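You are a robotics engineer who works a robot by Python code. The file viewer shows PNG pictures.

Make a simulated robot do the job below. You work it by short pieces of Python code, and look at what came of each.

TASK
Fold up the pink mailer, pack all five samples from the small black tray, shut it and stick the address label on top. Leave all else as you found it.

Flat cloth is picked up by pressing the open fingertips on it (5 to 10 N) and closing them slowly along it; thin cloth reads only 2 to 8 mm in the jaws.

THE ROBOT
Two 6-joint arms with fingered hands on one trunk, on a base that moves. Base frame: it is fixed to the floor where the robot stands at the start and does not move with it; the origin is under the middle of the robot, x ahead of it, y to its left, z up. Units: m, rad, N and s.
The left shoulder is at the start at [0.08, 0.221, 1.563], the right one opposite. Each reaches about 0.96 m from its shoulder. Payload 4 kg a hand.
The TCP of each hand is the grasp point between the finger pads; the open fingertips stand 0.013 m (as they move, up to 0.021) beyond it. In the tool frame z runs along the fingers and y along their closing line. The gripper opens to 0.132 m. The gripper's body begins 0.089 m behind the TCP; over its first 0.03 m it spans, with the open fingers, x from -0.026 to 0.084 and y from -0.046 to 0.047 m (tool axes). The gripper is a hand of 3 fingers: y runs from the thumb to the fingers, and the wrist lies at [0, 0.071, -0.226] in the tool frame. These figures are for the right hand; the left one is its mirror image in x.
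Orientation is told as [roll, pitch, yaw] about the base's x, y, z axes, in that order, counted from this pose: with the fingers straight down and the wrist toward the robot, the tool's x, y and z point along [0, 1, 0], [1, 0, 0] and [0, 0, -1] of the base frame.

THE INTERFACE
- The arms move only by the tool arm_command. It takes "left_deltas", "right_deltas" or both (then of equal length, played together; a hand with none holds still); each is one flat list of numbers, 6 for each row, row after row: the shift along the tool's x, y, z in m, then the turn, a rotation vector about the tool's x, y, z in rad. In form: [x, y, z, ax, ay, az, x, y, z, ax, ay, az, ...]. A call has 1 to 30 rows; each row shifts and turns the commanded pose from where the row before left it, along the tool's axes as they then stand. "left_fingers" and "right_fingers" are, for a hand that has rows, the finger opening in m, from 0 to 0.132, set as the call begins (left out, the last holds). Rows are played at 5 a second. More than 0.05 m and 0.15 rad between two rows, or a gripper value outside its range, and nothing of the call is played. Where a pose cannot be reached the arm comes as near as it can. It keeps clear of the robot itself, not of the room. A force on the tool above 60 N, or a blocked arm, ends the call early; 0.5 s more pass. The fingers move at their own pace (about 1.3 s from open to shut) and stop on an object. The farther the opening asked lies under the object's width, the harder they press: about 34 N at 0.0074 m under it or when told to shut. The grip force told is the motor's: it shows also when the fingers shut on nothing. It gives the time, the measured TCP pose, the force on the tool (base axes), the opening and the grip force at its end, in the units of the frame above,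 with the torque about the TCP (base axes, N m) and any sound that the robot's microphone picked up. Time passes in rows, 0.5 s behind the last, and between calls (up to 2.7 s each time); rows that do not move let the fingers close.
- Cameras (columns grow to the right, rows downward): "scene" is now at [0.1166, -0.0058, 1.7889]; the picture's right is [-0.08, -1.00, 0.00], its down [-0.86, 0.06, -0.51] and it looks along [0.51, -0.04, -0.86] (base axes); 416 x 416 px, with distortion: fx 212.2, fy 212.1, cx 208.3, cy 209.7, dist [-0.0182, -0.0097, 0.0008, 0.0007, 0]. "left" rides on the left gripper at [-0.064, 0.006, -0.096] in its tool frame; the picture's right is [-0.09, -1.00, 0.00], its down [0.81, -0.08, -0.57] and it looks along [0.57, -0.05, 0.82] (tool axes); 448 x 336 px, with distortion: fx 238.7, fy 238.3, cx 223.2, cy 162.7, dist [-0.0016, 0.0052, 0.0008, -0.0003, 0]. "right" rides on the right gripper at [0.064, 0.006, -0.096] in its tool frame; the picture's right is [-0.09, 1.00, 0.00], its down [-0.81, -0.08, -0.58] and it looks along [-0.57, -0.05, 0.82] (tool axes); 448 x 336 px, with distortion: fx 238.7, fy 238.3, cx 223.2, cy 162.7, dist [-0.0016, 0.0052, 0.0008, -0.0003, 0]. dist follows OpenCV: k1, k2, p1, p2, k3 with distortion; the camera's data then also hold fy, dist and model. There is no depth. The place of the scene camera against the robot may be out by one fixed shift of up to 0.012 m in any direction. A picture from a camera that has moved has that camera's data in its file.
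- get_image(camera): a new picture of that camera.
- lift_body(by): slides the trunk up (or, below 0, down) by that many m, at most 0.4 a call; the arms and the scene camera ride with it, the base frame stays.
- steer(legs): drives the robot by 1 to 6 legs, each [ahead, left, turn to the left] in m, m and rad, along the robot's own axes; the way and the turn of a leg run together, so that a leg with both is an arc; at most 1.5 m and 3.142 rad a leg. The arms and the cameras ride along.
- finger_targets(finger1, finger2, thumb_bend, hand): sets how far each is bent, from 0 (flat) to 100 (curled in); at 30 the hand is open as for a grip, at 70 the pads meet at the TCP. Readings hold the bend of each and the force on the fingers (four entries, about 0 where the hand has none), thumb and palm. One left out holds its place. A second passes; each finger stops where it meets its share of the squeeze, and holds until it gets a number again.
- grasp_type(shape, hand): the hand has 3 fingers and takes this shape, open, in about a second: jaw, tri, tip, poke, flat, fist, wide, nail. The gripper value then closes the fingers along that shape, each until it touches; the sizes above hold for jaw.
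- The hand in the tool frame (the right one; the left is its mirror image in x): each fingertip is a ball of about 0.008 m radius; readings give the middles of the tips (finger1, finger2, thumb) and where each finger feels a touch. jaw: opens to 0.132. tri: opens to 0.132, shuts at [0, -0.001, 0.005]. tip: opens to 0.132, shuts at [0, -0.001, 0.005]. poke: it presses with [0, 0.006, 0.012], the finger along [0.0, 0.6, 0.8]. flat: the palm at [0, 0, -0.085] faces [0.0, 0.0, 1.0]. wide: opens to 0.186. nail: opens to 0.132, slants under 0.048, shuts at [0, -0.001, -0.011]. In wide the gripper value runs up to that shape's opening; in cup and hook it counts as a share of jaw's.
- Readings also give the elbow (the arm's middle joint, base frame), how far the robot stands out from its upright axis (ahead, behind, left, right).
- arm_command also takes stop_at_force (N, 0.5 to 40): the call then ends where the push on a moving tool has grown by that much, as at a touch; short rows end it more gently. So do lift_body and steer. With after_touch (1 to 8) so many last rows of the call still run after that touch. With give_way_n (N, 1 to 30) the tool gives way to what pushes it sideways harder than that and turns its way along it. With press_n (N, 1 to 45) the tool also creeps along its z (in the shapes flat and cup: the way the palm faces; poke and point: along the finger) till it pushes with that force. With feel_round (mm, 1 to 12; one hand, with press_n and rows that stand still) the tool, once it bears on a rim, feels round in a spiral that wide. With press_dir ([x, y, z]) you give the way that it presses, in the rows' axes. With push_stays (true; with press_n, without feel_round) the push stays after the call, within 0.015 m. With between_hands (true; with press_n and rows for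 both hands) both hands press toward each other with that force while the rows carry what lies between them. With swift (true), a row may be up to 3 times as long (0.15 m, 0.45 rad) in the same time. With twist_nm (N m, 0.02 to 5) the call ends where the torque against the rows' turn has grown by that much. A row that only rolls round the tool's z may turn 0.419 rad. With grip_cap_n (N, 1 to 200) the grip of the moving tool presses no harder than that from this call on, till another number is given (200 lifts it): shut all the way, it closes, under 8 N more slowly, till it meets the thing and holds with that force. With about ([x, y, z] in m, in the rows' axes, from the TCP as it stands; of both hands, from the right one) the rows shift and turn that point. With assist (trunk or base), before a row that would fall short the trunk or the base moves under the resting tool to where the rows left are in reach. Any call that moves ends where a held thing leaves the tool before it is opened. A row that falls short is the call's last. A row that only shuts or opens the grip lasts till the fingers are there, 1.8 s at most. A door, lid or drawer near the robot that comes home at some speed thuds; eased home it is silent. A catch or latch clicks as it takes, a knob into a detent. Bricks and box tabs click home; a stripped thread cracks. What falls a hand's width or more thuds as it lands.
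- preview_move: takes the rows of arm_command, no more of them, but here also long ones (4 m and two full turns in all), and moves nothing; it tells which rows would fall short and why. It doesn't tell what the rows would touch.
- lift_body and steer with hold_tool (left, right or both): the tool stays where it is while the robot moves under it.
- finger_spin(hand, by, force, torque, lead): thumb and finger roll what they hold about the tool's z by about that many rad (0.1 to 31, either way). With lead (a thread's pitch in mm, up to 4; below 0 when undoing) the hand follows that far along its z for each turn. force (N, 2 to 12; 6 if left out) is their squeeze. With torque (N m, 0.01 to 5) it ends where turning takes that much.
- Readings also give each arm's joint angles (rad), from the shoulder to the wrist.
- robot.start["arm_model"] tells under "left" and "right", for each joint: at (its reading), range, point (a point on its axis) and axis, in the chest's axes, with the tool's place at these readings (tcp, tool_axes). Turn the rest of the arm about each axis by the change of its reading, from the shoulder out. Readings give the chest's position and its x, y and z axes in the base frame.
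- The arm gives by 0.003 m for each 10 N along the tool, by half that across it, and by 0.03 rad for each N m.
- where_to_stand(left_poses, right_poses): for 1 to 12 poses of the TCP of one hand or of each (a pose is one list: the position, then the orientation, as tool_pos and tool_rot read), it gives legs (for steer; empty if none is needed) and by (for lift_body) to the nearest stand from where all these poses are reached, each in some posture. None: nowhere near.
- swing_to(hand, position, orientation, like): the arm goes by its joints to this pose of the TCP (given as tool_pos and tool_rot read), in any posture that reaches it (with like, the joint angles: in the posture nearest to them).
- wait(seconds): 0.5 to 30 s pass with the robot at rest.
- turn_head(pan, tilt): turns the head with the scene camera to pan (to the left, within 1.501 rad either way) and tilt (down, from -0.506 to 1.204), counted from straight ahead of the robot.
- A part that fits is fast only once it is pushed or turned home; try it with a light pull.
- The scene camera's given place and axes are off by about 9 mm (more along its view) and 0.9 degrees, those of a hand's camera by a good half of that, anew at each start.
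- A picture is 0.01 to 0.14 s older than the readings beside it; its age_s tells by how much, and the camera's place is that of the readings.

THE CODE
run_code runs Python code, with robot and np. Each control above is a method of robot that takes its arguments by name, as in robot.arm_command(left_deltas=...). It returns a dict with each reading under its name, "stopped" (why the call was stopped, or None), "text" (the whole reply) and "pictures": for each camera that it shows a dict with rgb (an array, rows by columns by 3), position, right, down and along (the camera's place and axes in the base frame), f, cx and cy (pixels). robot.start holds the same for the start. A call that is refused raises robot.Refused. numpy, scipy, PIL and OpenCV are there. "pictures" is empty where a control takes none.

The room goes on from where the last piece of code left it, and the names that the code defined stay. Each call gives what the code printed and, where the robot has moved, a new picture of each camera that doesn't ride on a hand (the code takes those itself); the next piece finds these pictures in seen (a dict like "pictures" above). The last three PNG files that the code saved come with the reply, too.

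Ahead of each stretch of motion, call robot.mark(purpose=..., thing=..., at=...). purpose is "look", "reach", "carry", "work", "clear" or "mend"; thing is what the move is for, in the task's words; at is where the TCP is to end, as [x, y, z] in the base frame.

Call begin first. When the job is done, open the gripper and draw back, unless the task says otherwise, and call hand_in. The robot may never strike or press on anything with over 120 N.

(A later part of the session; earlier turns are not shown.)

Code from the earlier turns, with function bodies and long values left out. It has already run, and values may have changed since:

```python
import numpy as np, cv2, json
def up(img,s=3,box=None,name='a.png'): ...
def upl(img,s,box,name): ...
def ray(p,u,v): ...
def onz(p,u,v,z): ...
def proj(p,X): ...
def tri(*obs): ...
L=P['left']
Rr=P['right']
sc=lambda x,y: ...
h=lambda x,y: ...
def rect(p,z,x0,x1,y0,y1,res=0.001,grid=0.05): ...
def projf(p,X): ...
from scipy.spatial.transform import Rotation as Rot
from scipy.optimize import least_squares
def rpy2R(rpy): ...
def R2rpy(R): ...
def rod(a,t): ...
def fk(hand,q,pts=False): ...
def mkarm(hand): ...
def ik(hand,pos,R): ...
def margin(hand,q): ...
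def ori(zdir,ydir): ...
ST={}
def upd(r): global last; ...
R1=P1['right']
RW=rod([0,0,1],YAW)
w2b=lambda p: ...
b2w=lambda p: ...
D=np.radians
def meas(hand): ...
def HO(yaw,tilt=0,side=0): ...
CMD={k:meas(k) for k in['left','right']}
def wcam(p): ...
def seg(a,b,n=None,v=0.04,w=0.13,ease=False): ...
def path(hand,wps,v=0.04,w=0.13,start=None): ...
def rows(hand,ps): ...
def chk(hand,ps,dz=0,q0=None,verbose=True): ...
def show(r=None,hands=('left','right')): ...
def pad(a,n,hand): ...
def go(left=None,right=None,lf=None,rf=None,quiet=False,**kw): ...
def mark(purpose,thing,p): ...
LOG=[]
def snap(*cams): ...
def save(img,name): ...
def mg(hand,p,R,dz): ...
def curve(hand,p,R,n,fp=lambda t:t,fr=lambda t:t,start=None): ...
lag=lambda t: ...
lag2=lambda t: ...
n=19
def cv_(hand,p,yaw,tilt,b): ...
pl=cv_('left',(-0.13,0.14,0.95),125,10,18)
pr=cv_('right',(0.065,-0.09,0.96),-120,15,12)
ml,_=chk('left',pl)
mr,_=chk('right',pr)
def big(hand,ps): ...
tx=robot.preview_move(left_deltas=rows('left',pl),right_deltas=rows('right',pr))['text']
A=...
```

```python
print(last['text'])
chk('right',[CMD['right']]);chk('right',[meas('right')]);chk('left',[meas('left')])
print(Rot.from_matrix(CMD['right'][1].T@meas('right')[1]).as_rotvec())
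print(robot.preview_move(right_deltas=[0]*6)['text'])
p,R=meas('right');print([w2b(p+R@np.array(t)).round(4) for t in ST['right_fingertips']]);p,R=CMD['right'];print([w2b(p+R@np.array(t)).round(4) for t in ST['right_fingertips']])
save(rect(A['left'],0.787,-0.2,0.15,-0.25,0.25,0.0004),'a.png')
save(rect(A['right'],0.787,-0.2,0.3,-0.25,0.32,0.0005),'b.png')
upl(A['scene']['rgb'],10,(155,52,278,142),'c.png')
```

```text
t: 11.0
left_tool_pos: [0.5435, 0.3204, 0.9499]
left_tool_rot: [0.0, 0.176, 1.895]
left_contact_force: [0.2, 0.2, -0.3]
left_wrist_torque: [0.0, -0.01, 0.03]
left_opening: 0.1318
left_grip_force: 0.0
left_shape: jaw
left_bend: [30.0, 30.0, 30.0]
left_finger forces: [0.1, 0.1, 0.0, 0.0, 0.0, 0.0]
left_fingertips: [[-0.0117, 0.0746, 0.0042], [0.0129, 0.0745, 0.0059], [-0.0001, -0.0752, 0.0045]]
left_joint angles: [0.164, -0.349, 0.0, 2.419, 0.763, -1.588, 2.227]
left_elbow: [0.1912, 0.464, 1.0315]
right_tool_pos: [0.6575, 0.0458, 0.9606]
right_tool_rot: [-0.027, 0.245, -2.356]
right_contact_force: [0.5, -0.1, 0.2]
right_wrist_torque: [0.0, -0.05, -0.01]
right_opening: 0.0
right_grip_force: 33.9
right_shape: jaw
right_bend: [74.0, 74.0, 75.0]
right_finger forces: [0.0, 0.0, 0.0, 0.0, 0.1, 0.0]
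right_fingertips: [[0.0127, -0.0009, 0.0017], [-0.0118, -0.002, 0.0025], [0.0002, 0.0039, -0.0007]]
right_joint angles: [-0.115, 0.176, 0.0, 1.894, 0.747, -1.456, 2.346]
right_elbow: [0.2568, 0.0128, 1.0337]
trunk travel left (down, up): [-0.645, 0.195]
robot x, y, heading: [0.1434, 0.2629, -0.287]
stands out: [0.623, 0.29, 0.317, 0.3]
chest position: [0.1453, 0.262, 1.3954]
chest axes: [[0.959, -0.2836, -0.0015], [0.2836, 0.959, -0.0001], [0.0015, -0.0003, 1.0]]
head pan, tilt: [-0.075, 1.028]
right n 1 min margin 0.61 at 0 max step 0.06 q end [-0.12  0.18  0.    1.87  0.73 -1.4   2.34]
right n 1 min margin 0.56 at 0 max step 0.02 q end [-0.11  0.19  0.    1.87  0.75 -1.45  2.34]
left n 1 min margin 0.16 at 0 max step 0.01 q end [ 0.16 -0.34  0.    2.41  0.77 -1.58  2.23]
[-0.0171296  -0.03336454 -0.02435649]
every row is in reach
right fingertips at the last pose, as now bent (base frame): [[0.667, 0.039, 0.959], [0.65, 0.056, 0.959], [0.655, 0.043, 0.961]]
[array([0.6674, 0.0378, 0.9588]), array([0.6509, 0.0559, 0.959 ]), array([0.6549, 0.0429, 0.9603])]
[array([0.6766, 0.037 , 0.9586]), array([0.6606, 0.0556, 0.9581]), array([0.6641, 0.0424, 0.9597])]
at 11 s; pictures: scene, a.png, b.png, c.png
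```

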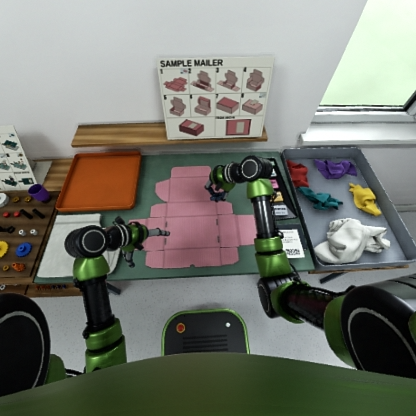

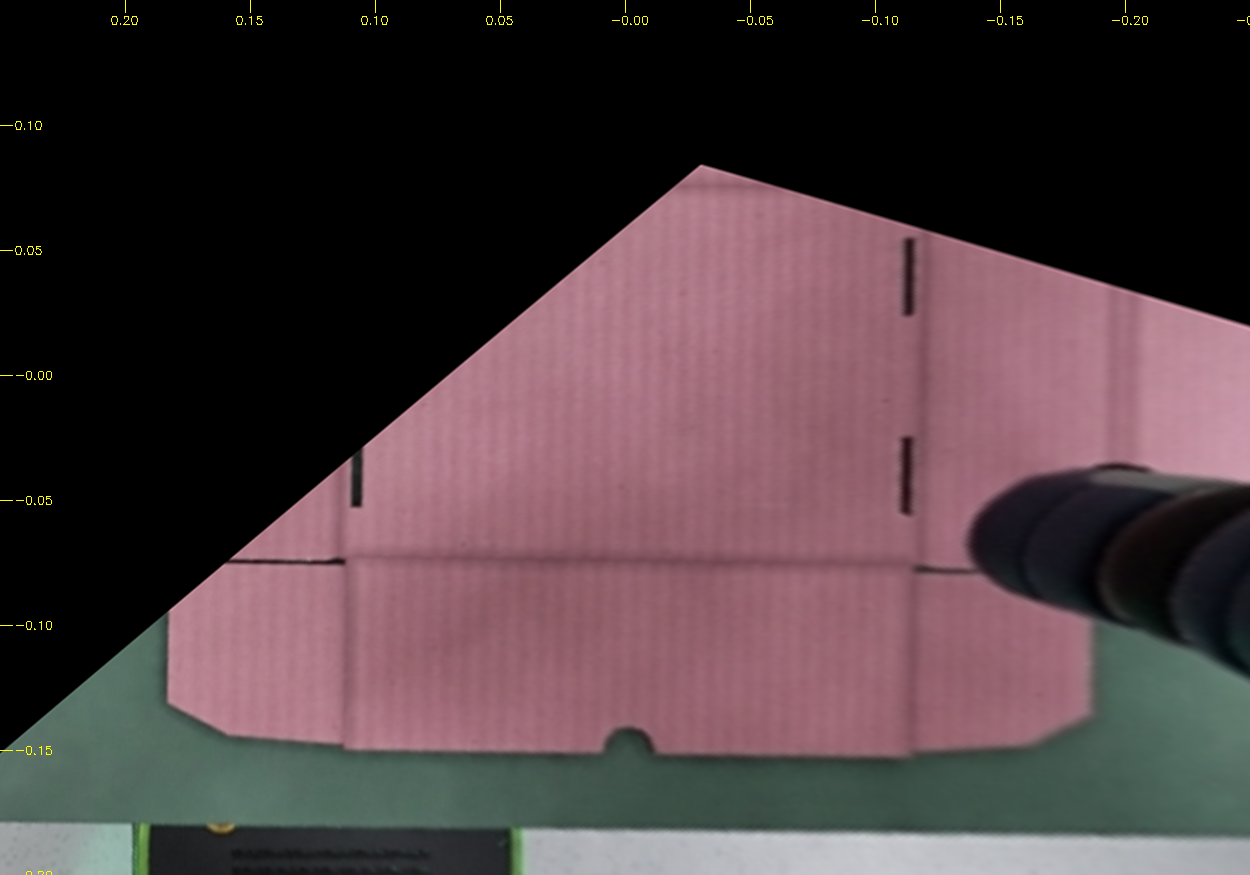

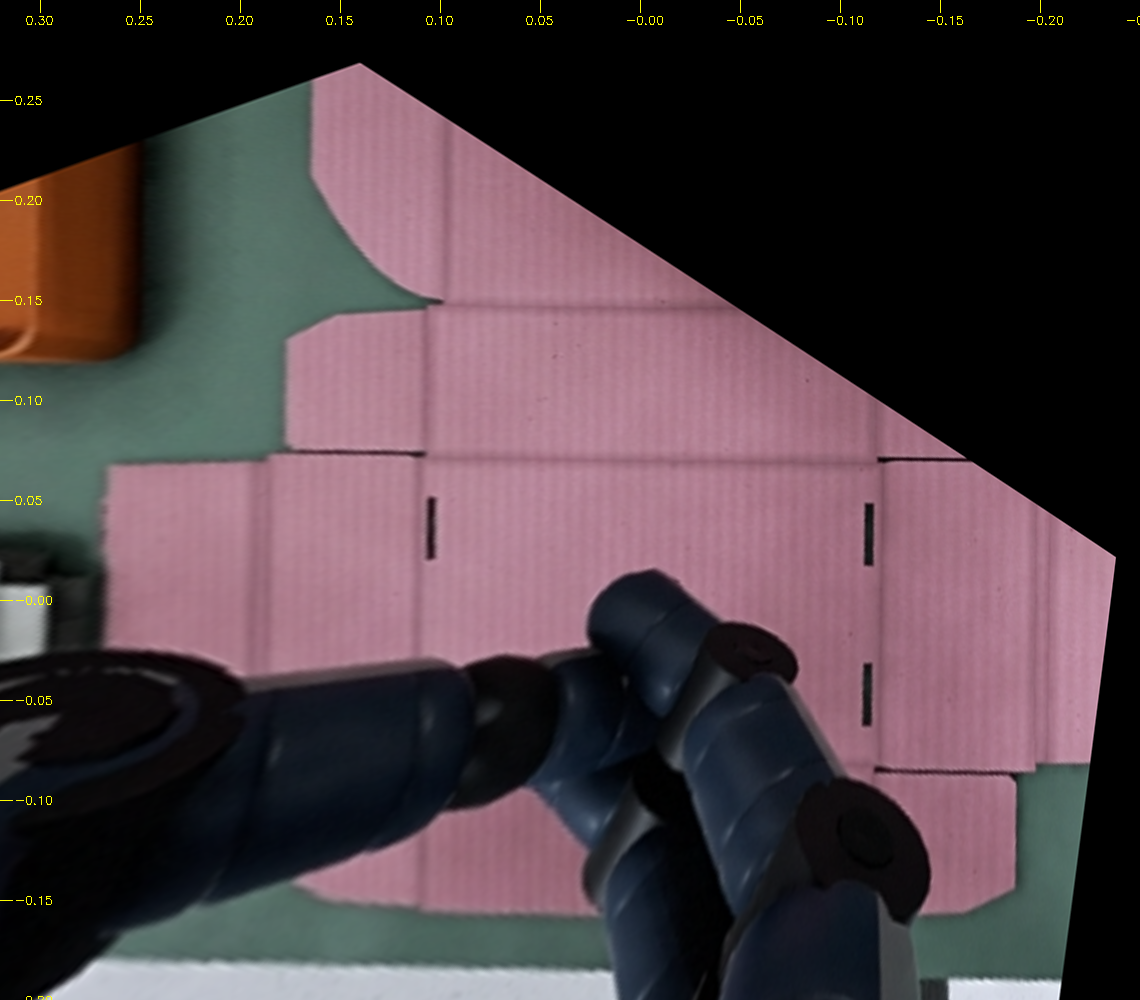

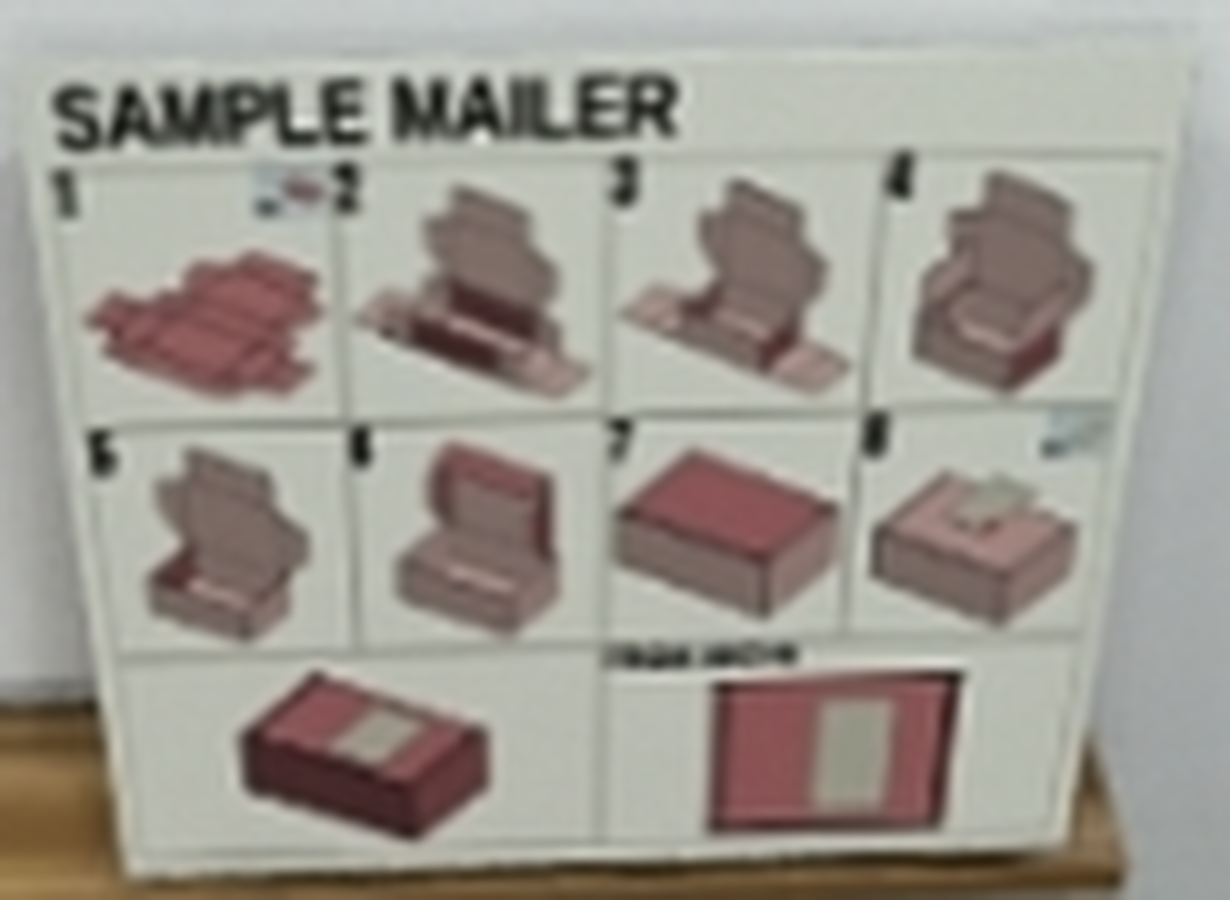

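```python
CMD['right']=meas('right');CMD['left']=meas('left')
mark('reach','pink mailer',(0.06,-0.06,0.797))
r=upd(robot.grasp_type(shape='nail',hand='left'))
pl=path('left',[((-0.155,0.085,0.835),HO(140,10),6)]);pr=path('right',[((0.06,-0.06,0.82),HO(-120,15),6)])
chk('left',pl);chk('right',pr)
go(pl,pr,lf=0.03)
print(ST['left_fingertips'],ST['left_bend'])
B=snap()
r=go(right=path('right',[((0.06,-0.06,0.78),None,10)]),stop_at_force=3)
def tips(hand):
    p,R=meas(hand);return np.array([p+R@np.array(t) for t in ST[hand+'_fingertips']])
print(tips('right').round(4))
up(B['left']['rgb'],3,None,'b.png');up(B['right']['rgb'],2,None,'c.png')
```

```text
left n 6 min margin 0.18 at 0 max step 0.12 q end [-0.19 -0.53  0.    2.19  0.49 -0.91  2.48]
right n 6 min margin 0.62 at 0 max step 0.07 q end [-0.19  0.12  0.    1.54  0.79 -1.06  2.1 ]
left W [-0.1551  0.0833  0.836 ] err [-0.1 -1.7  1. ] 0.006 F [ 0.4 -0.3  0.5] open 0.0297 grip 0.1 ff [0.1, 0.1, 0.1, 0.0, 0.0, 0.1]
right W [ 0.06   -0.0578  0.8207] err [0.  2.2 0.7] 0.002 F [-1.  -0.3 -0.3] open 0.0 grip 34.2 ff [0.1, 0.1, 0.0, 0.0, 0.1, 0.0]
  > left joints allow a turn about the tool's z of: [1.571, -0.175]
  > right joints allow a turn about the tool's z of: [0.524, -1.571]
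t 14.4
[[-0.0115, 0.0227, -0.0116], [0.0119, 0.0231, -0.0104], [-0.0002, -0.0234, -0.012]] [66.0, 66.0, 48.0]
STOPPED: stopped in row 9 (right hand): the force on the tool changed by as much as was asked; the commanded pose now lies on the row's line, as far along as the tool got
left W [-0.1546  0.0833  0.8356] err [ 0.4 -1.7  0.6] 0.008 F [-0.5 -0.2  0.3] open 0.0303 grip 0.0 ff [0.0, 0.0, 0.1, 0.0, 0.0, 0.0]
right W [ 0.0613 -0.0582  0.7933] err [ 1.3  1.8 13.3] 0.002 F [-0.8  0.7 -0.5] open 0.0 grip 34.4 ff [0.0, 0.1, 0.1, 0.0, 0.0, 0.1]
  > right joints allow a turn about the tool's z of: [0.524, -2.094]
  > stopped in row 9 (right hand): the force on the tool changed by as much as was asked; the commanded pose now lies on the row's line, as far along as the tool got
t 16.6
[[ 0.0729 -0.0635  0.7919]
 [ 0.0524 -0.0501  0.7914]
 [ 0.0585 -0.0634  0.7934]]
at 17 s; pictures: scene, b.png, c.png
```

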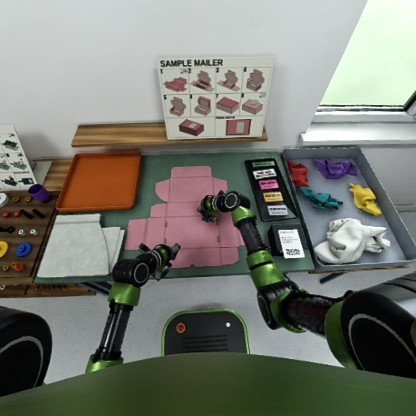

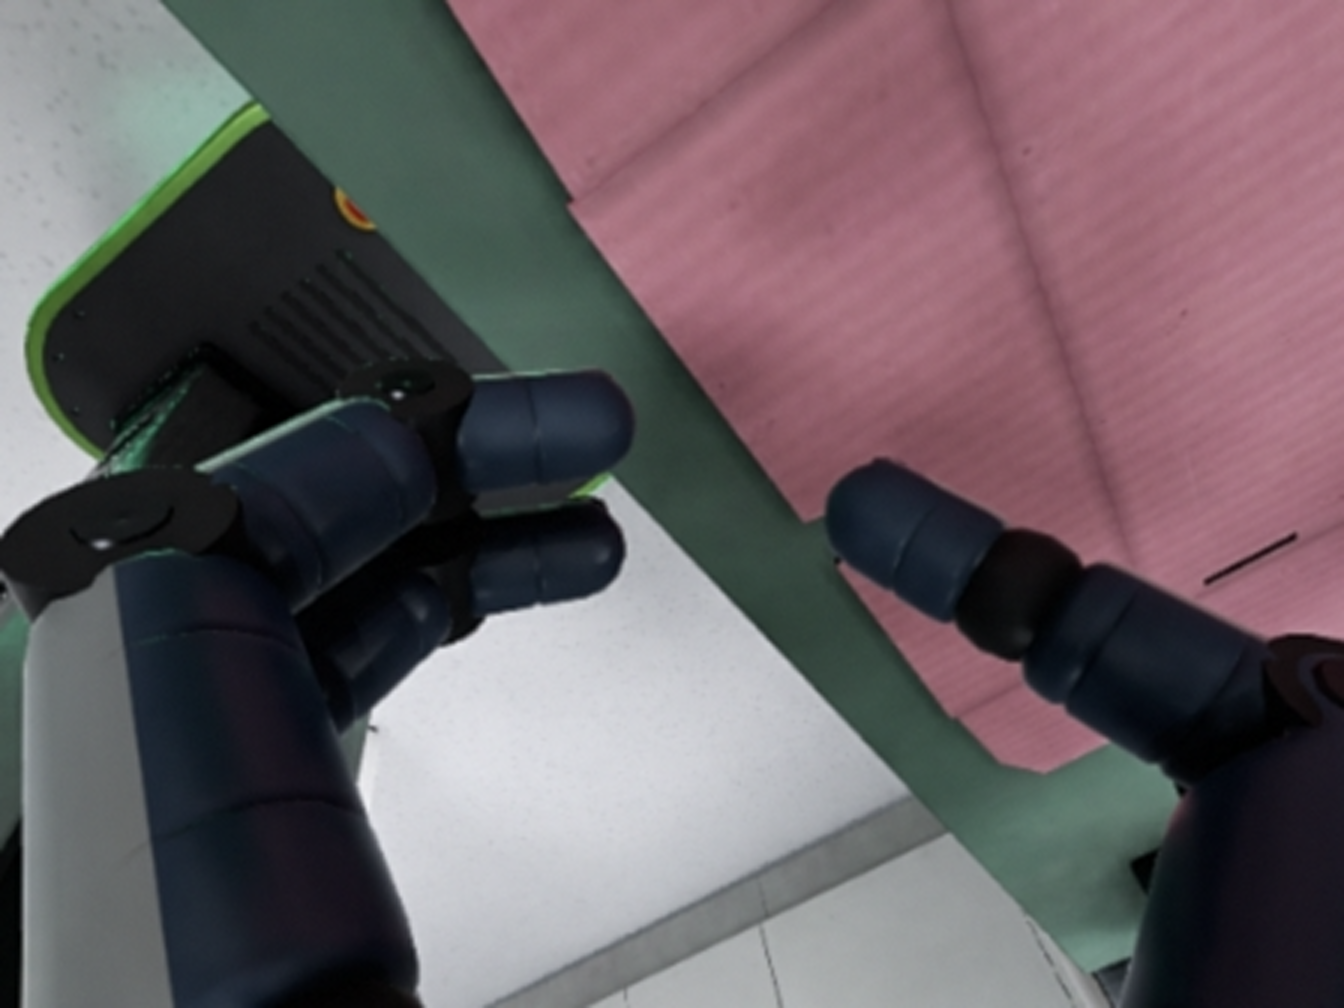

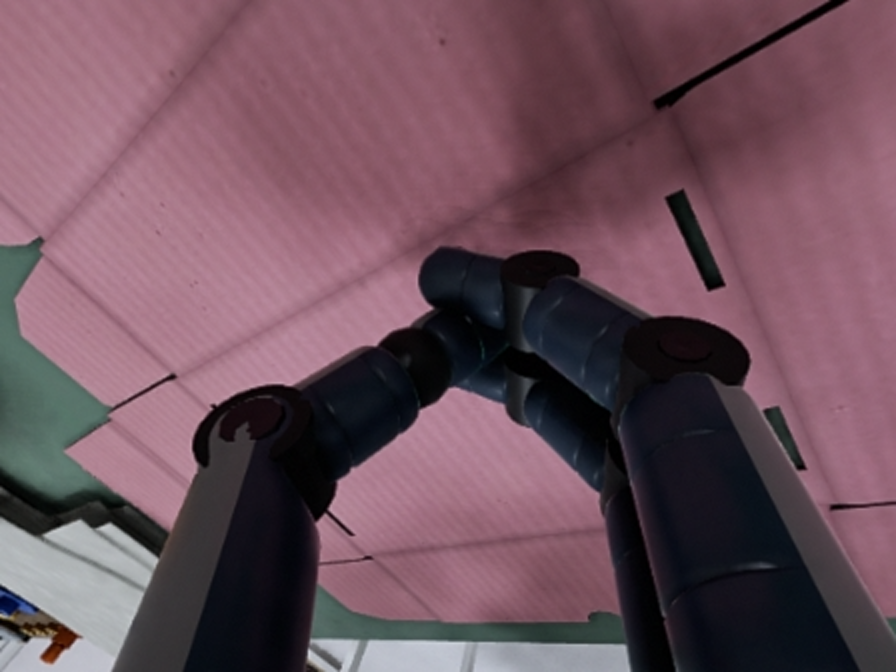

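```python
def toolcam(p):
    tp,tR=p['tool'];q=dict(p);q['position']=tR.T@(p['position']-tp)
    for k in['right','down','along']:q[k]=tR.T@p[k]
    return q
def sideview(p,x,res=0.00015):
    q=toolcam(p);ys=np.arange(0.085,-0.085,-res);zs=np.arange(-0.09,0.02,res)
    Z,Y=np.meshgrid(zs,ys,indexing='ij');uv=projf(q,np.stack([np.full(Z.size,x),Y.ravel(),Z.ravel()],1)).astype(np.float32).reshape(Z.shape+(2,))
    im=cv2.remap(p['rgb'],uv[...,0],uv[...,1],cv2.INTER_CUBIC);im=np.clip(255*(im/255.)**0.6,0,255).astype(np.uint8).copy()
    for y in np.arange(-0.08,0.081,0.01):
        c=int((0.085-y)/res);cv2.line(im,(c,0),(c,im.shape[0]),(255,255,0),1);cv2.putText(im,'%d'%round(y*1000),(c+2,12),0,.4,(255,0,0),1)
    for z in np.arange(-0.08,0.02,0.01):
        r=int((z+0.09)/res);cv2.line(im,(0,r),(im.shape[1],r),(255,255,0),1);cv2.putText(im,'%d'%round(z*1000),(2,r-2),0,.4,(255,0,0),1)
    return im
save(sideview(B['left'],-0.0115),'a.png')
save(sideview(B['right'],0.0125),'b.png')
save(rect(B['left'],0.7835,-0.2,0.0,-0.2,0.16,0.0003),'c.png')
```

```text
at 17 s; pictures: a.png, b.png, c.png
```

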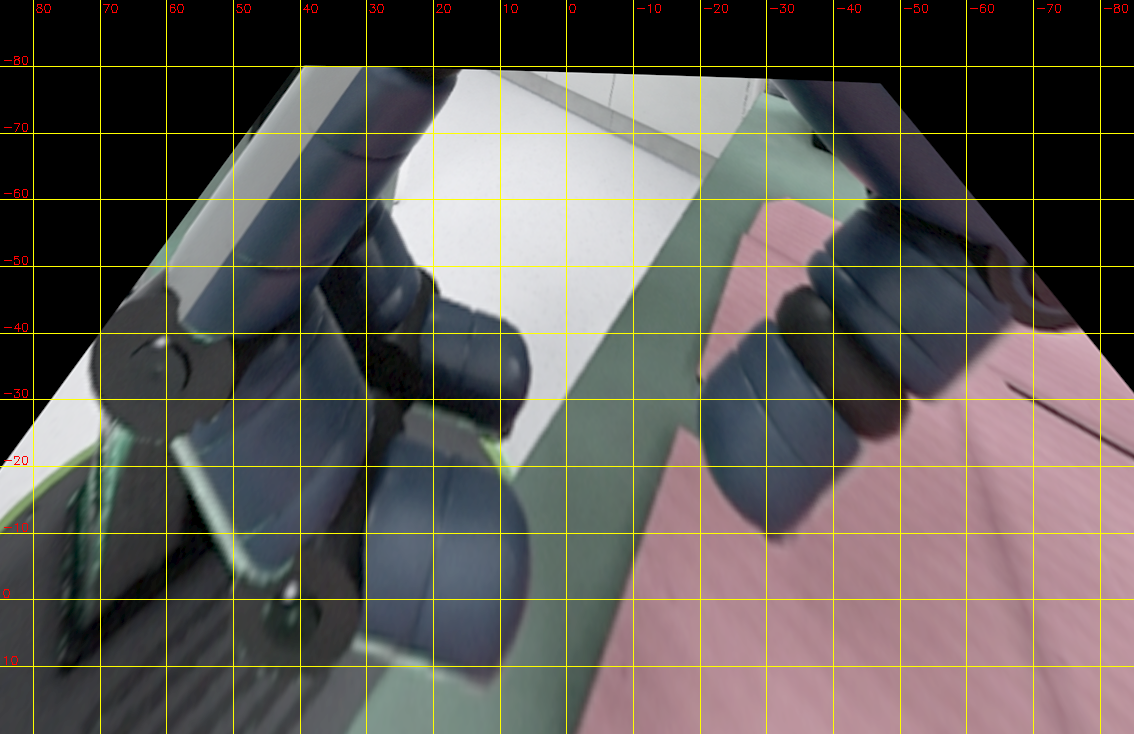

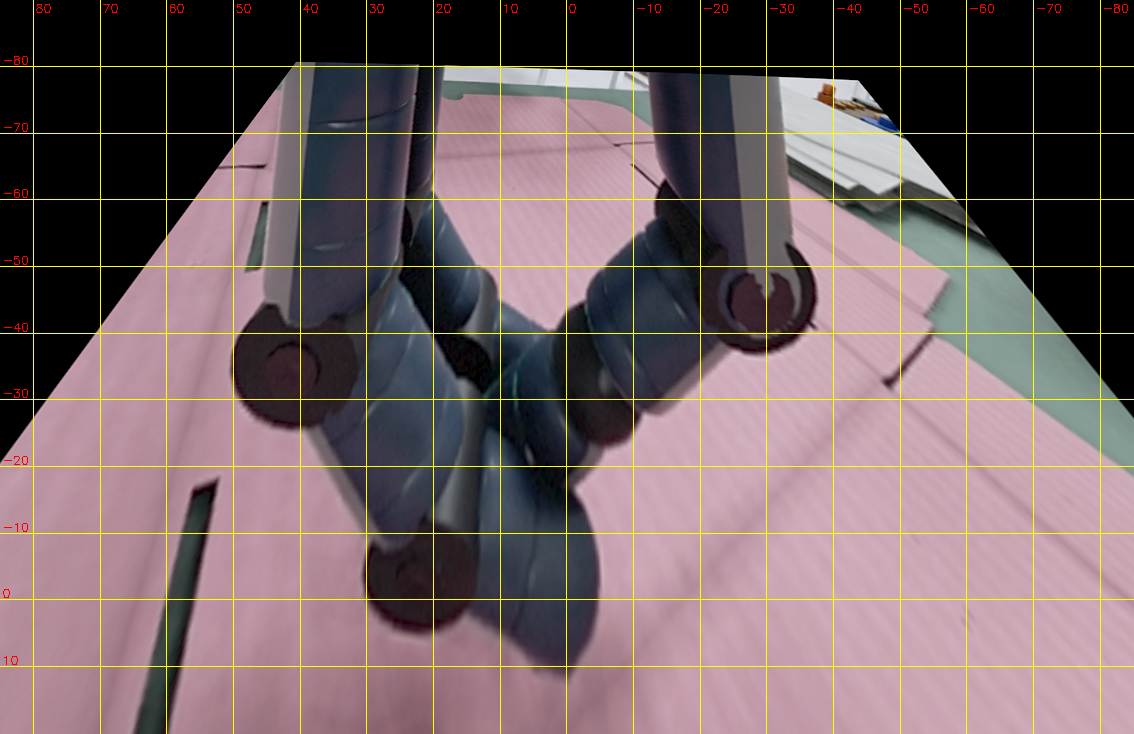

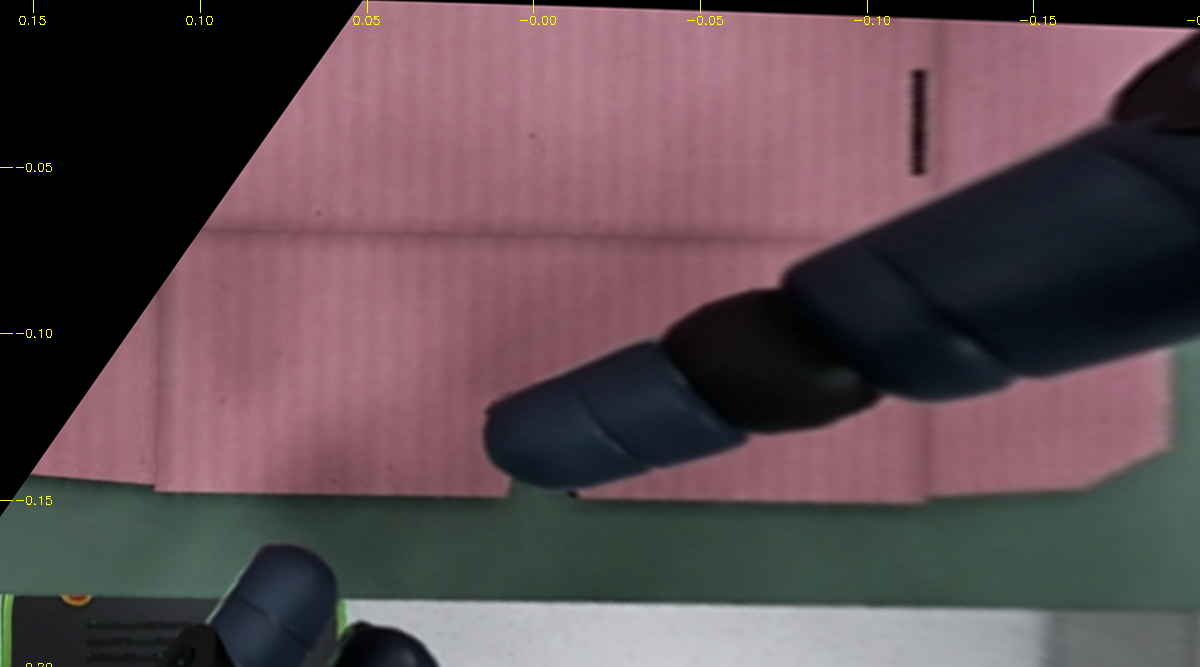

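```python
def withtool(p,pos,rot,cam):
    q=wcam(p);q['tool']=(b2w(pos),RW.T@rpy2R(rot));q['cam']=cam;return q
L0=withtool(L,robot.start['left_tool_pos'],robot.start['left_tool_rot'],'left')
R0_=withtool(Rr,robot.start['right_tool_pos'],robot.start['right_tool_rot'],'right')
R1_=withtool(R1,[0.6145,-0.2291,0.9516],[-0.002,0.004,-0.288],'right')
u_=lambda s,x,y:((x+.5)/s-.5,(y+.5)/s-.5)
obs=[]
def add(p,s,d):
    for k,(x,y) in d.items():obs.append((p,k,u_(s,x,y)))
add(A['left'],2,dict(earFL1=(314,71),earFL2=(343,127),fwL=(411,189),cFL=(501,73),slFLf=(540,42),notchL=(531,283),notchR=(552,301),slFRf=(737,271),slFRb=(774,240),slBRf=(842,184),slBRb=(887,147),fwR=(637,361),earFR2=(668,381),earFR1=(695,382)))
add(B['left'],3,dict(fwL=(568,205),notchL=(803,523),slFRf=(1206,582),slFRb=(1296,537),fwR=(953,717),earFR2=(1000,765),earFR1=(1043,773)))
add(A['right'],2,dict(cBR=(563,63),slBRb=(575,109),slBRf=(598,163),slFRb=(635,238),slFRf=(652,280),cFR=(673,303),earFR1=(831,340),earFR2=(800,362),cBL=(269,248),slBLb=(293,269),slBLf=(319,299),earBL1=(159,220),inLb=(165,323),wingL=(196,147)))
add(B['right'],2,dict(cBR=(655,104),slBRb=(675,193),slBRf=(716,288),slFRb=(771,408),slFRf=(800,469),cFR=(830,507),cBL=(176,376),slFLf=(353,534),cFL=(372,558),earBL1=(15,301),inLb=(65,451),wingL=(43,240)))
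add(L0,2,dict(inLb=(52,94),inLf=(328,196),earFL1=(502,82),earFL2=(549,41)))
add(R0_,2,dict(_tray=(340,116),_s1=(474,48),_g1=(535,51),_g2=(636,70),_r2=(795,90)))
add(R1_,2,dict(_tray=(392,319),_s1=(478,263),_g1=(522,252),_g2=(610,243),_r2=(752,224)))
names=sorted({o[1] for o in obs})
def corr(p,c):
    tp,tR=p['tool'];q=dict(p);dR=tR@Rot.from_rotvec(c[3:]).as_matrix()@tR.T
    q['position']=p['position']+tR@c[:3]
    for k in['right','down','along']:q[k]=dR@p[k]
    return q
tipobs=[(B['left'],(-0.0115,0.0227,-0.0116),u_(3,582,426)),(B['left'],(0.0119,0.0231,-0.0104),u_(3,579,552)),(B['left'],(-0.0002,-0.0234,-0.012),u_(3,874,513)),
 (A['left'],(-0.0117,0.0746,0.0042),u_(2,172,228)),(A['left'],(-0.0001,-0.0752,0.0045),u_(2,763,320)),
 (R0_,(0.0123,0.0739,0.0053),u_(2,770,245)),(R0_,(0.0008,-0.0746,0.0041),u_(2,178,331)),(A['right'],(0.0127,-0.0009,0.0017),u_(2,450,279))]
x0=[0]*12+[0.783]
for nme in names:
    p,_,uv=[o for o in obs if o[1]==nme][0];x0+=list(onz(p,*uv,0.783 if nme[0]!='_' else 0.798))
def res(x):
    c={'left':x[:6],'right':x[6:12]};pts=dict(zip(names,x[13:].reshape(-1,3)));o=[]
    for p,k,uv in obs:o+=list((projf(corr(p,c[p['cam']]),pts[k])[0]-uv)/0.8)
    for p,t,uv in tipobs:o+=list((projf(corr(p,c[p['cam']]),p['tool'][0]+p['tool'][1]@np.array(t))[0]-uv)/2.5)
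    for k in names:
        if k[0]!='_':o.append((pts[k][2]-x[12])/0.0004)
    o.append((x[12]-0.783)/0.001)
    for k in c:o+=list(c[k][:3]/0.005)+list(c[k][3:]/0.008)
    return np.array(o)
sol=least_squares(res,np.array(x0,float),loss='soft_l1',x_scale=0.001)
x=sol.x;CAL={'left':x[:6],'right':x[6:12]};print(x[:13].round(4),np.sqrt(np.mean(res(x)**2)))
PT=dict(zip(names,x[13:].reshape(-1,3)))
for k in names:print(k,PT[k].round(4))
rr=res(x);print(rr[2*len(obs):2*len(obs)+2*len(tipobs)].round(1))
cc=lambda p:corr(p,CAL[p['cam']]) if p['cam'] in CAL else p
```

```text
[ 9.000e-04  9.300e-03 -2.000e-03  3.500e-03 -3.600e-03  2.000e-03
  4.800e-03  6.000e-04 -4.000e-04  1.400e-02 -2.200e-03  1.130e-02
  7.835e-01] 1.1464640923686649
_g1 [ 0.127  -0.4276  0.7965]
_g2 [ 0.1762 -0.4265  0.7963]
_r2 [ 0.2516 -0.4208  0.7992]
_s1 [ 0.0998 -0.4315  0.7977]
_tray [ 0.0389 -0.4751  0.7849]
cBL [0.0783 0.1161 0.7835]
cBR [ 0.0746 -0.1169  0.7835]
cFL [-0.0787  0.118   0.7836]
cFR [-0.0813 -0.1139  0.7835]
earBL1 [0.1494 0.1678 0.7834]
earFL1 [-0.1354  0.1899  0.7835]
earFL2 [-0.1485  0.1654  0.7835]
earFR1 [-0.1418 -0.1839  0.7835]
earFR2 [-0.1547 -0.1647  0.7831]
fwL [-0.154   0.119   0.7835]
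fwR [-0.1572 -0.1132  0.7834]
inLb [0.0745 0.279  0.7836]
inLf [-0.0674  0.2798  0.7835]
notchL [-0.1565  0.0135  0.7835]
notchR [-0.1579 -0.0104  0.7835]
slBLb [0.0567 0.1126 0.7835]
slBLf [0.0267 0.1127 0.7835]
slBRb [ 0.0521 -0.1127  0.7835]
slBRf [ 0.021  -0.1116  0.7836]
slFLf [-0.0558  0.1122  0.7835]
slFRb [-0.0287 -0.111   0.7836]
slFRf [-0.0594 -0.1104  0.7836]
wingL [0.1565 0.106  0.7835]
[-0.7  1.1 -0.8  0.3 -0.   1.  -1.7 -0.5 -0.3 -1.2 -0.5 -0.   0.4  1.1
 -0.6 -1. ]
at 17 s; pictures: none, as the robot has not moved
```

```python
def cc(p):
    if p['cam'] not in CAL: return p
    return corr(p,CAL[p['cam']])
def snap(*cams):
    o={}
    for c in cams or('scene','left','right'):
        p=wcam(robot.get_image(camera=c)['pictures'][c]);p['cam']=c
        if c!='scene':p['tool']=meas(c)
        p['t']=ST['t'];LOG.append(p);o[c]=cc(p)
    return o
save(sideview(cc(B['left']),-0.0205),'a.png')
save(sideview(cc(B['left']),0.0119),'b.png')
g=B['left']['rgb'];g=np.clip(255*(g/255.)**0.6,0,255).astype(np.uint8)
upl(g,8,(130,110,320,220),'c.png')
```

```text
at 17 s; pictures: a.png, b.png, c.png
```

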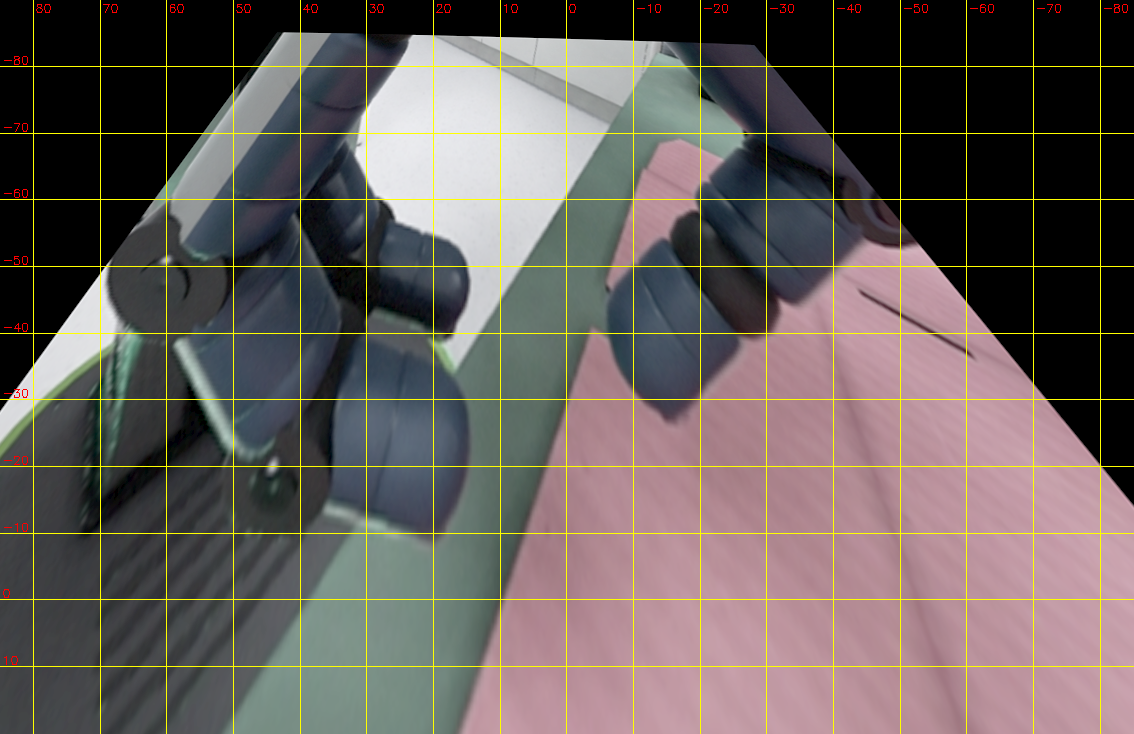

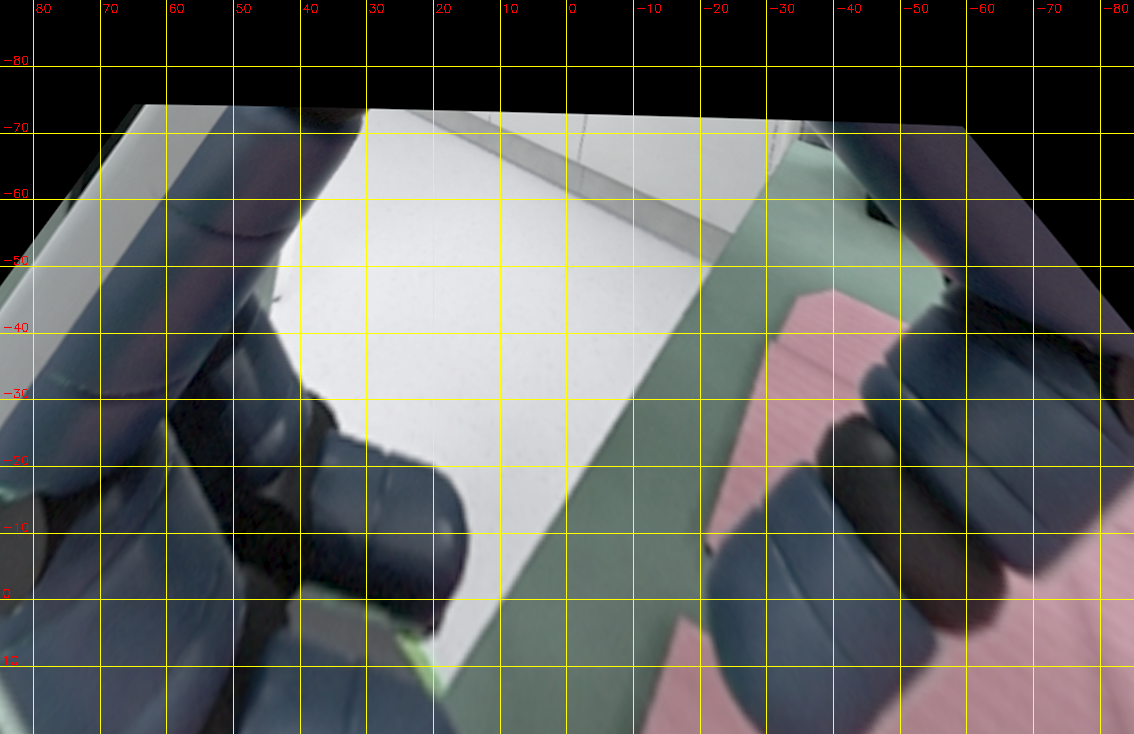

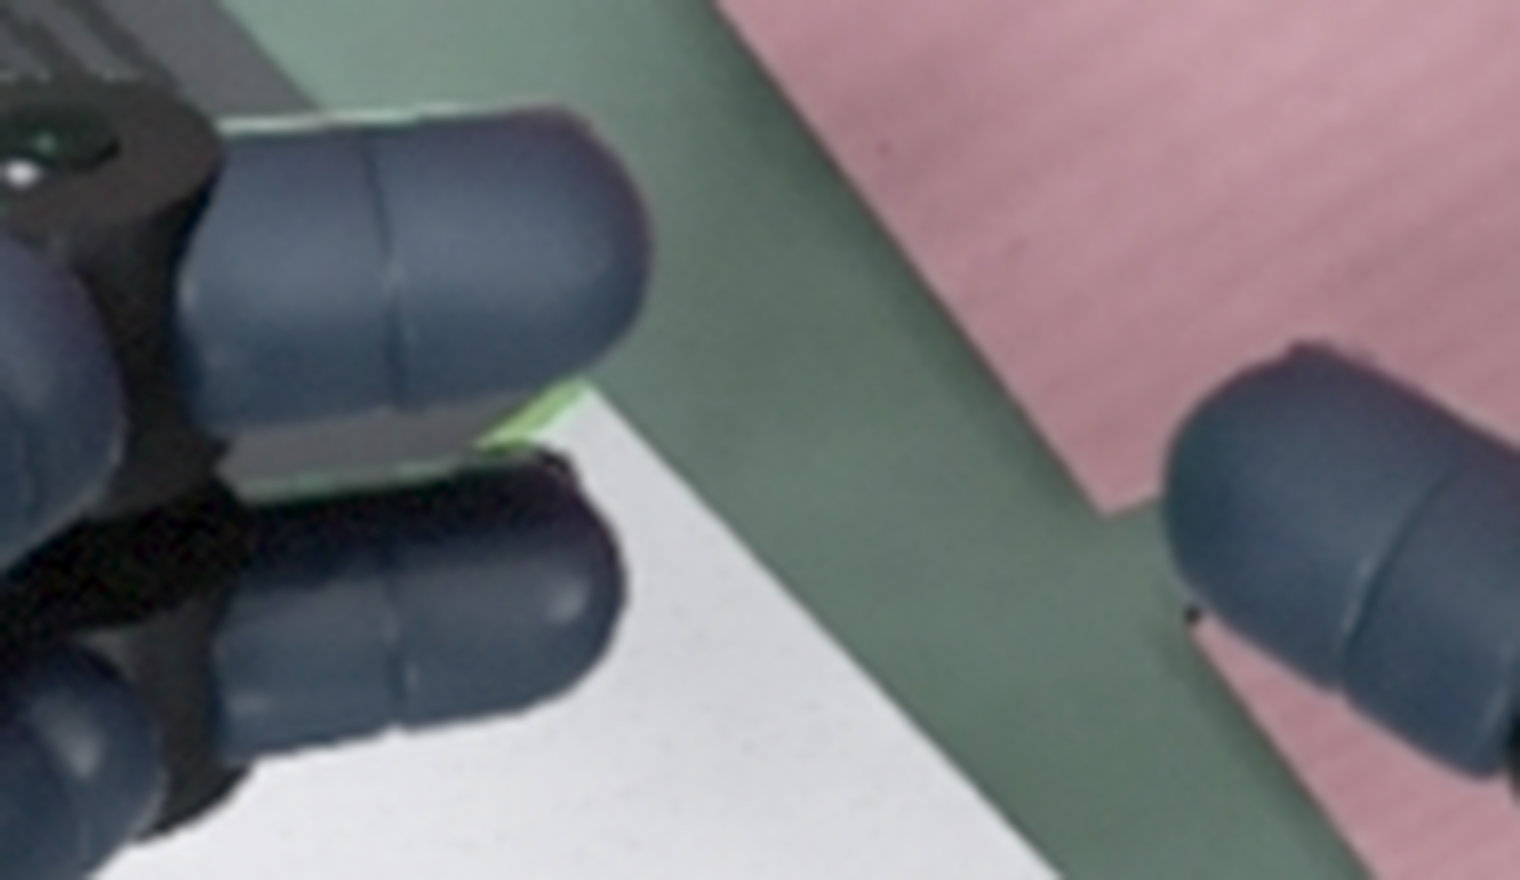

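```python
OB=np.array([-0.0018,0.0008,0.0]);YB=-0.0135
def bx(p):return rod([0,0,1],YB)@np.array(p,float)+OB
def xb(p):return (np.array(p,float)-OB)@rod([0,0,1],YB)
ZT=0.7812
def down_in(hand,d=(0,0,-1)):return [float(v) for v in CMD[hand][1].T@np.array(d,float)]
def hold(hand,N=10,n=3):
    r=go(**{hand:[CMD[hand]]*n},press_n=N,press_dir=down_in(hand),push_stays=True);CMD[hand]=meas(hand);return r
def at(tip,R,off):return (np.array(tip,float)-R@np.array(off),R)
mark('work','pink mailer',CMD['right'][0])
hold('right',10);print(tips('right').round(4))
Rl=HO(142,12);f1=np.array(ST['left_fingertips'][0])
tg=at((-0.169,0.06,ZT+0.02),Rl,f1)
mark('reach','pink mailer',tg[0]-[0,0,0.011])
pl=path('left',[tg+(3,)]);chk('left',pl);go(pl)
go(path('left',[(tg[0]-[0,0,0.02],None,8)]),stop_at_force=2.5)
print(tips('left').round(4))
C=snap('left');up(C['left']['rgb'],3,None,'b.png')
```

```text
left W [-0.1567  0.085   0.8352] err [-1.7  0.   0.2] 0.006 F [-0.6 -0.2  0. ] open 0.0303 grip 0.1 ff [0.1, 0.1, 0.0, 0.0, 0.1, 0.0]
right W [ 0.0614 -0.0574  0.7938] err [0.1 0.9 0.5] 0.006 F [-0.8 -0.4 10. ] open 0.0 grip 33.8 ff [0.1, 0.0, 0.0, 0.1, 0.0, 0.1]
  > right joints allow a turn about the tool's z of: [0.524, -2.269]
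t 17.5
[[ 0.0719 -0.0634  0.7932]
 [ 0.0514 -0.05    0.7931]
 [ 0.0586 -0.0625  0.7939]]
left n 3 min margin 0.23 at 2 max step 0.11 q end [-0.44 -0.5   0.    2.04  0.29 -0.66  2.78]
left W [-0.1564  0.0353  0.794 ] err [ 0.3 -0.5 -0.6] 0.012 F [ 0.3 -0.  -1. ] open 0.0303 grip 0.1 ff [0.1, 0.1, 0.0, 0.1, 0.1, 0.0]
right W [ 0.0616 -0.057   0.7936] err [ 0.2  0.4 -0.2] 0.002 F [-0.9  0.7  8.8] open 0.0 grip 34.0 ff [0.1, 0.0, 0.1, 0.1, 0.1, 0.0]
  > left joints allow a turn about the tool's z of: [2.094, 0.0]
t 18.6
STOPPED: stopped in row 8 (left hand): the force on the tool changed by as much as was asked; the commanded pose now lies on the row's line, as far along as the tool got
left W [-0.1575  0.0342  0.7836] err [-0.8 -1.6  9. ] 0.008 F [-0.1  0.9  0.6] open 0.0301 grip 0.0 ff [0.0, 0.1, 0.1, 0.1, 0.0, 0.0]
right W [ 0.0608 -0.0572  0.792 ] err [-0.6  0.1 -1.8] 0.004 F [ 0.3  2.  11.2] open 0.0 grip 34.0 ff [0.0, 0.0, 0.1, 0.1, 0.1, 0.0]
  > left joints allow a turn about the tool's z of: [2.094, 0.0]
  > stopped in row 8 (left hand): the force on the tool changed by as much as was asked; the commanded pose now lies on the row's line, as far along as the tool got
t 20.6
[[-0.1697  0.0584  0.7904]
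 [-0.1843  0.0401  0.7891]
 [-0.1413  0.0216  0.8001]]
at 21 s; pictures: scene, b.png
```

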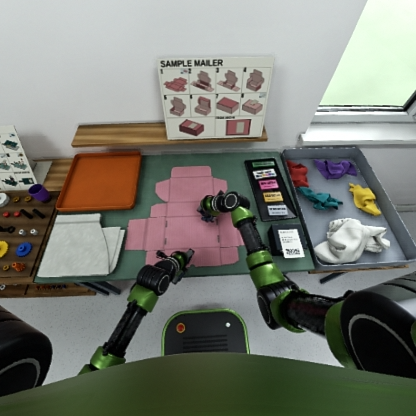

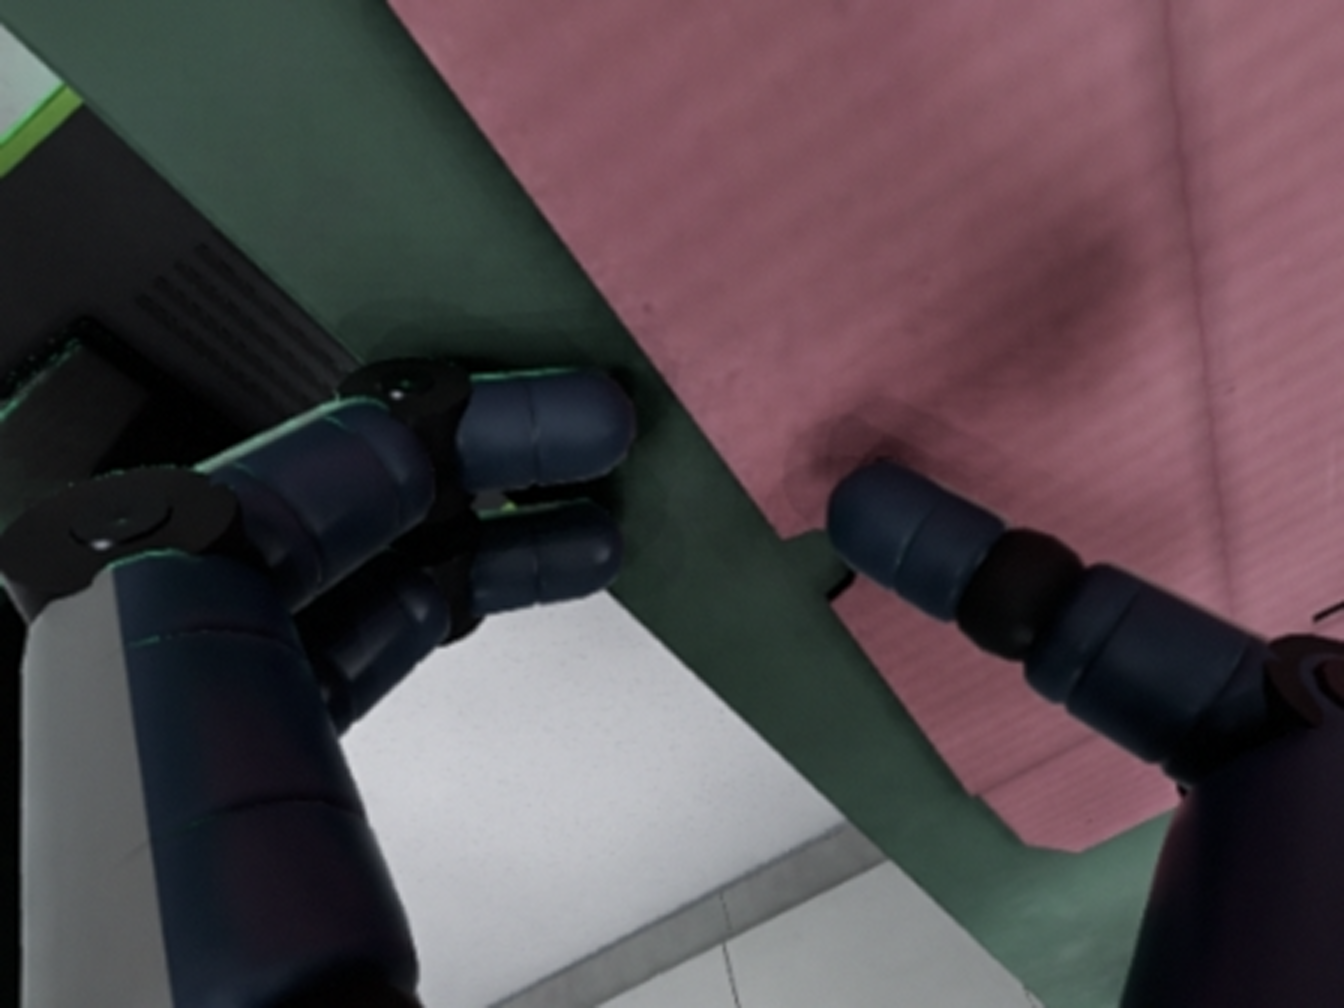

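```python
Rl=HO(138,12,5);t0=tips('left')[0]
ps=path('left',[at((t0[0]+0.002,t0[1],0.7895),Rl,f1)+(1,),at((-0.157,t0[1],0.7895),Rl,f1)+(5,)])
chk('left',ps)
mark('work','pink mailer front wall',ps[-1][0])
go(ps,press_n=3,press_dir=down_in('left'));CMD['left']=meas('left')
print(tips('left').round(4),ST['left_bend'])
C=snap('left');up(C['left']['rgb'],3,None,'b.png')
```

```text
left n 6 min margin 0.51 at 0 max step 0.31 q end [-0.31 -0.45  0.    1.97  0.58 -0.77  2.48]
left W [-0.1499  0.0343  0.7841] err [-2.7  1.4  0.2] 0.010 F [-6.2  1.   7.3] open 0.0311 grip 0.0 ff [10.0, 0.0, 0.0, 0.1, 0.1, 0.0]
right W [ 0.062  -0.0577  0.7922] err [ 0.6 -0.3 -1.6] 0.004 F [2.5 0.4 8.1] open 0.0 grip 34.1 ff [0.0, 0.1, 0.1, 0.1, 0.1, 0.0]
  > left joints allow a turn about the tool's z of: [1.92, -0.175]
t 22.4
[[-0.1613  0.0615  0.7878]
 [-0.1759  0.0426  0.7904]
 [-0.1338  0.0217  0.8007]] [64.0, 66.0, 48.0]
at 22 s; pictures: scene, b.png
```

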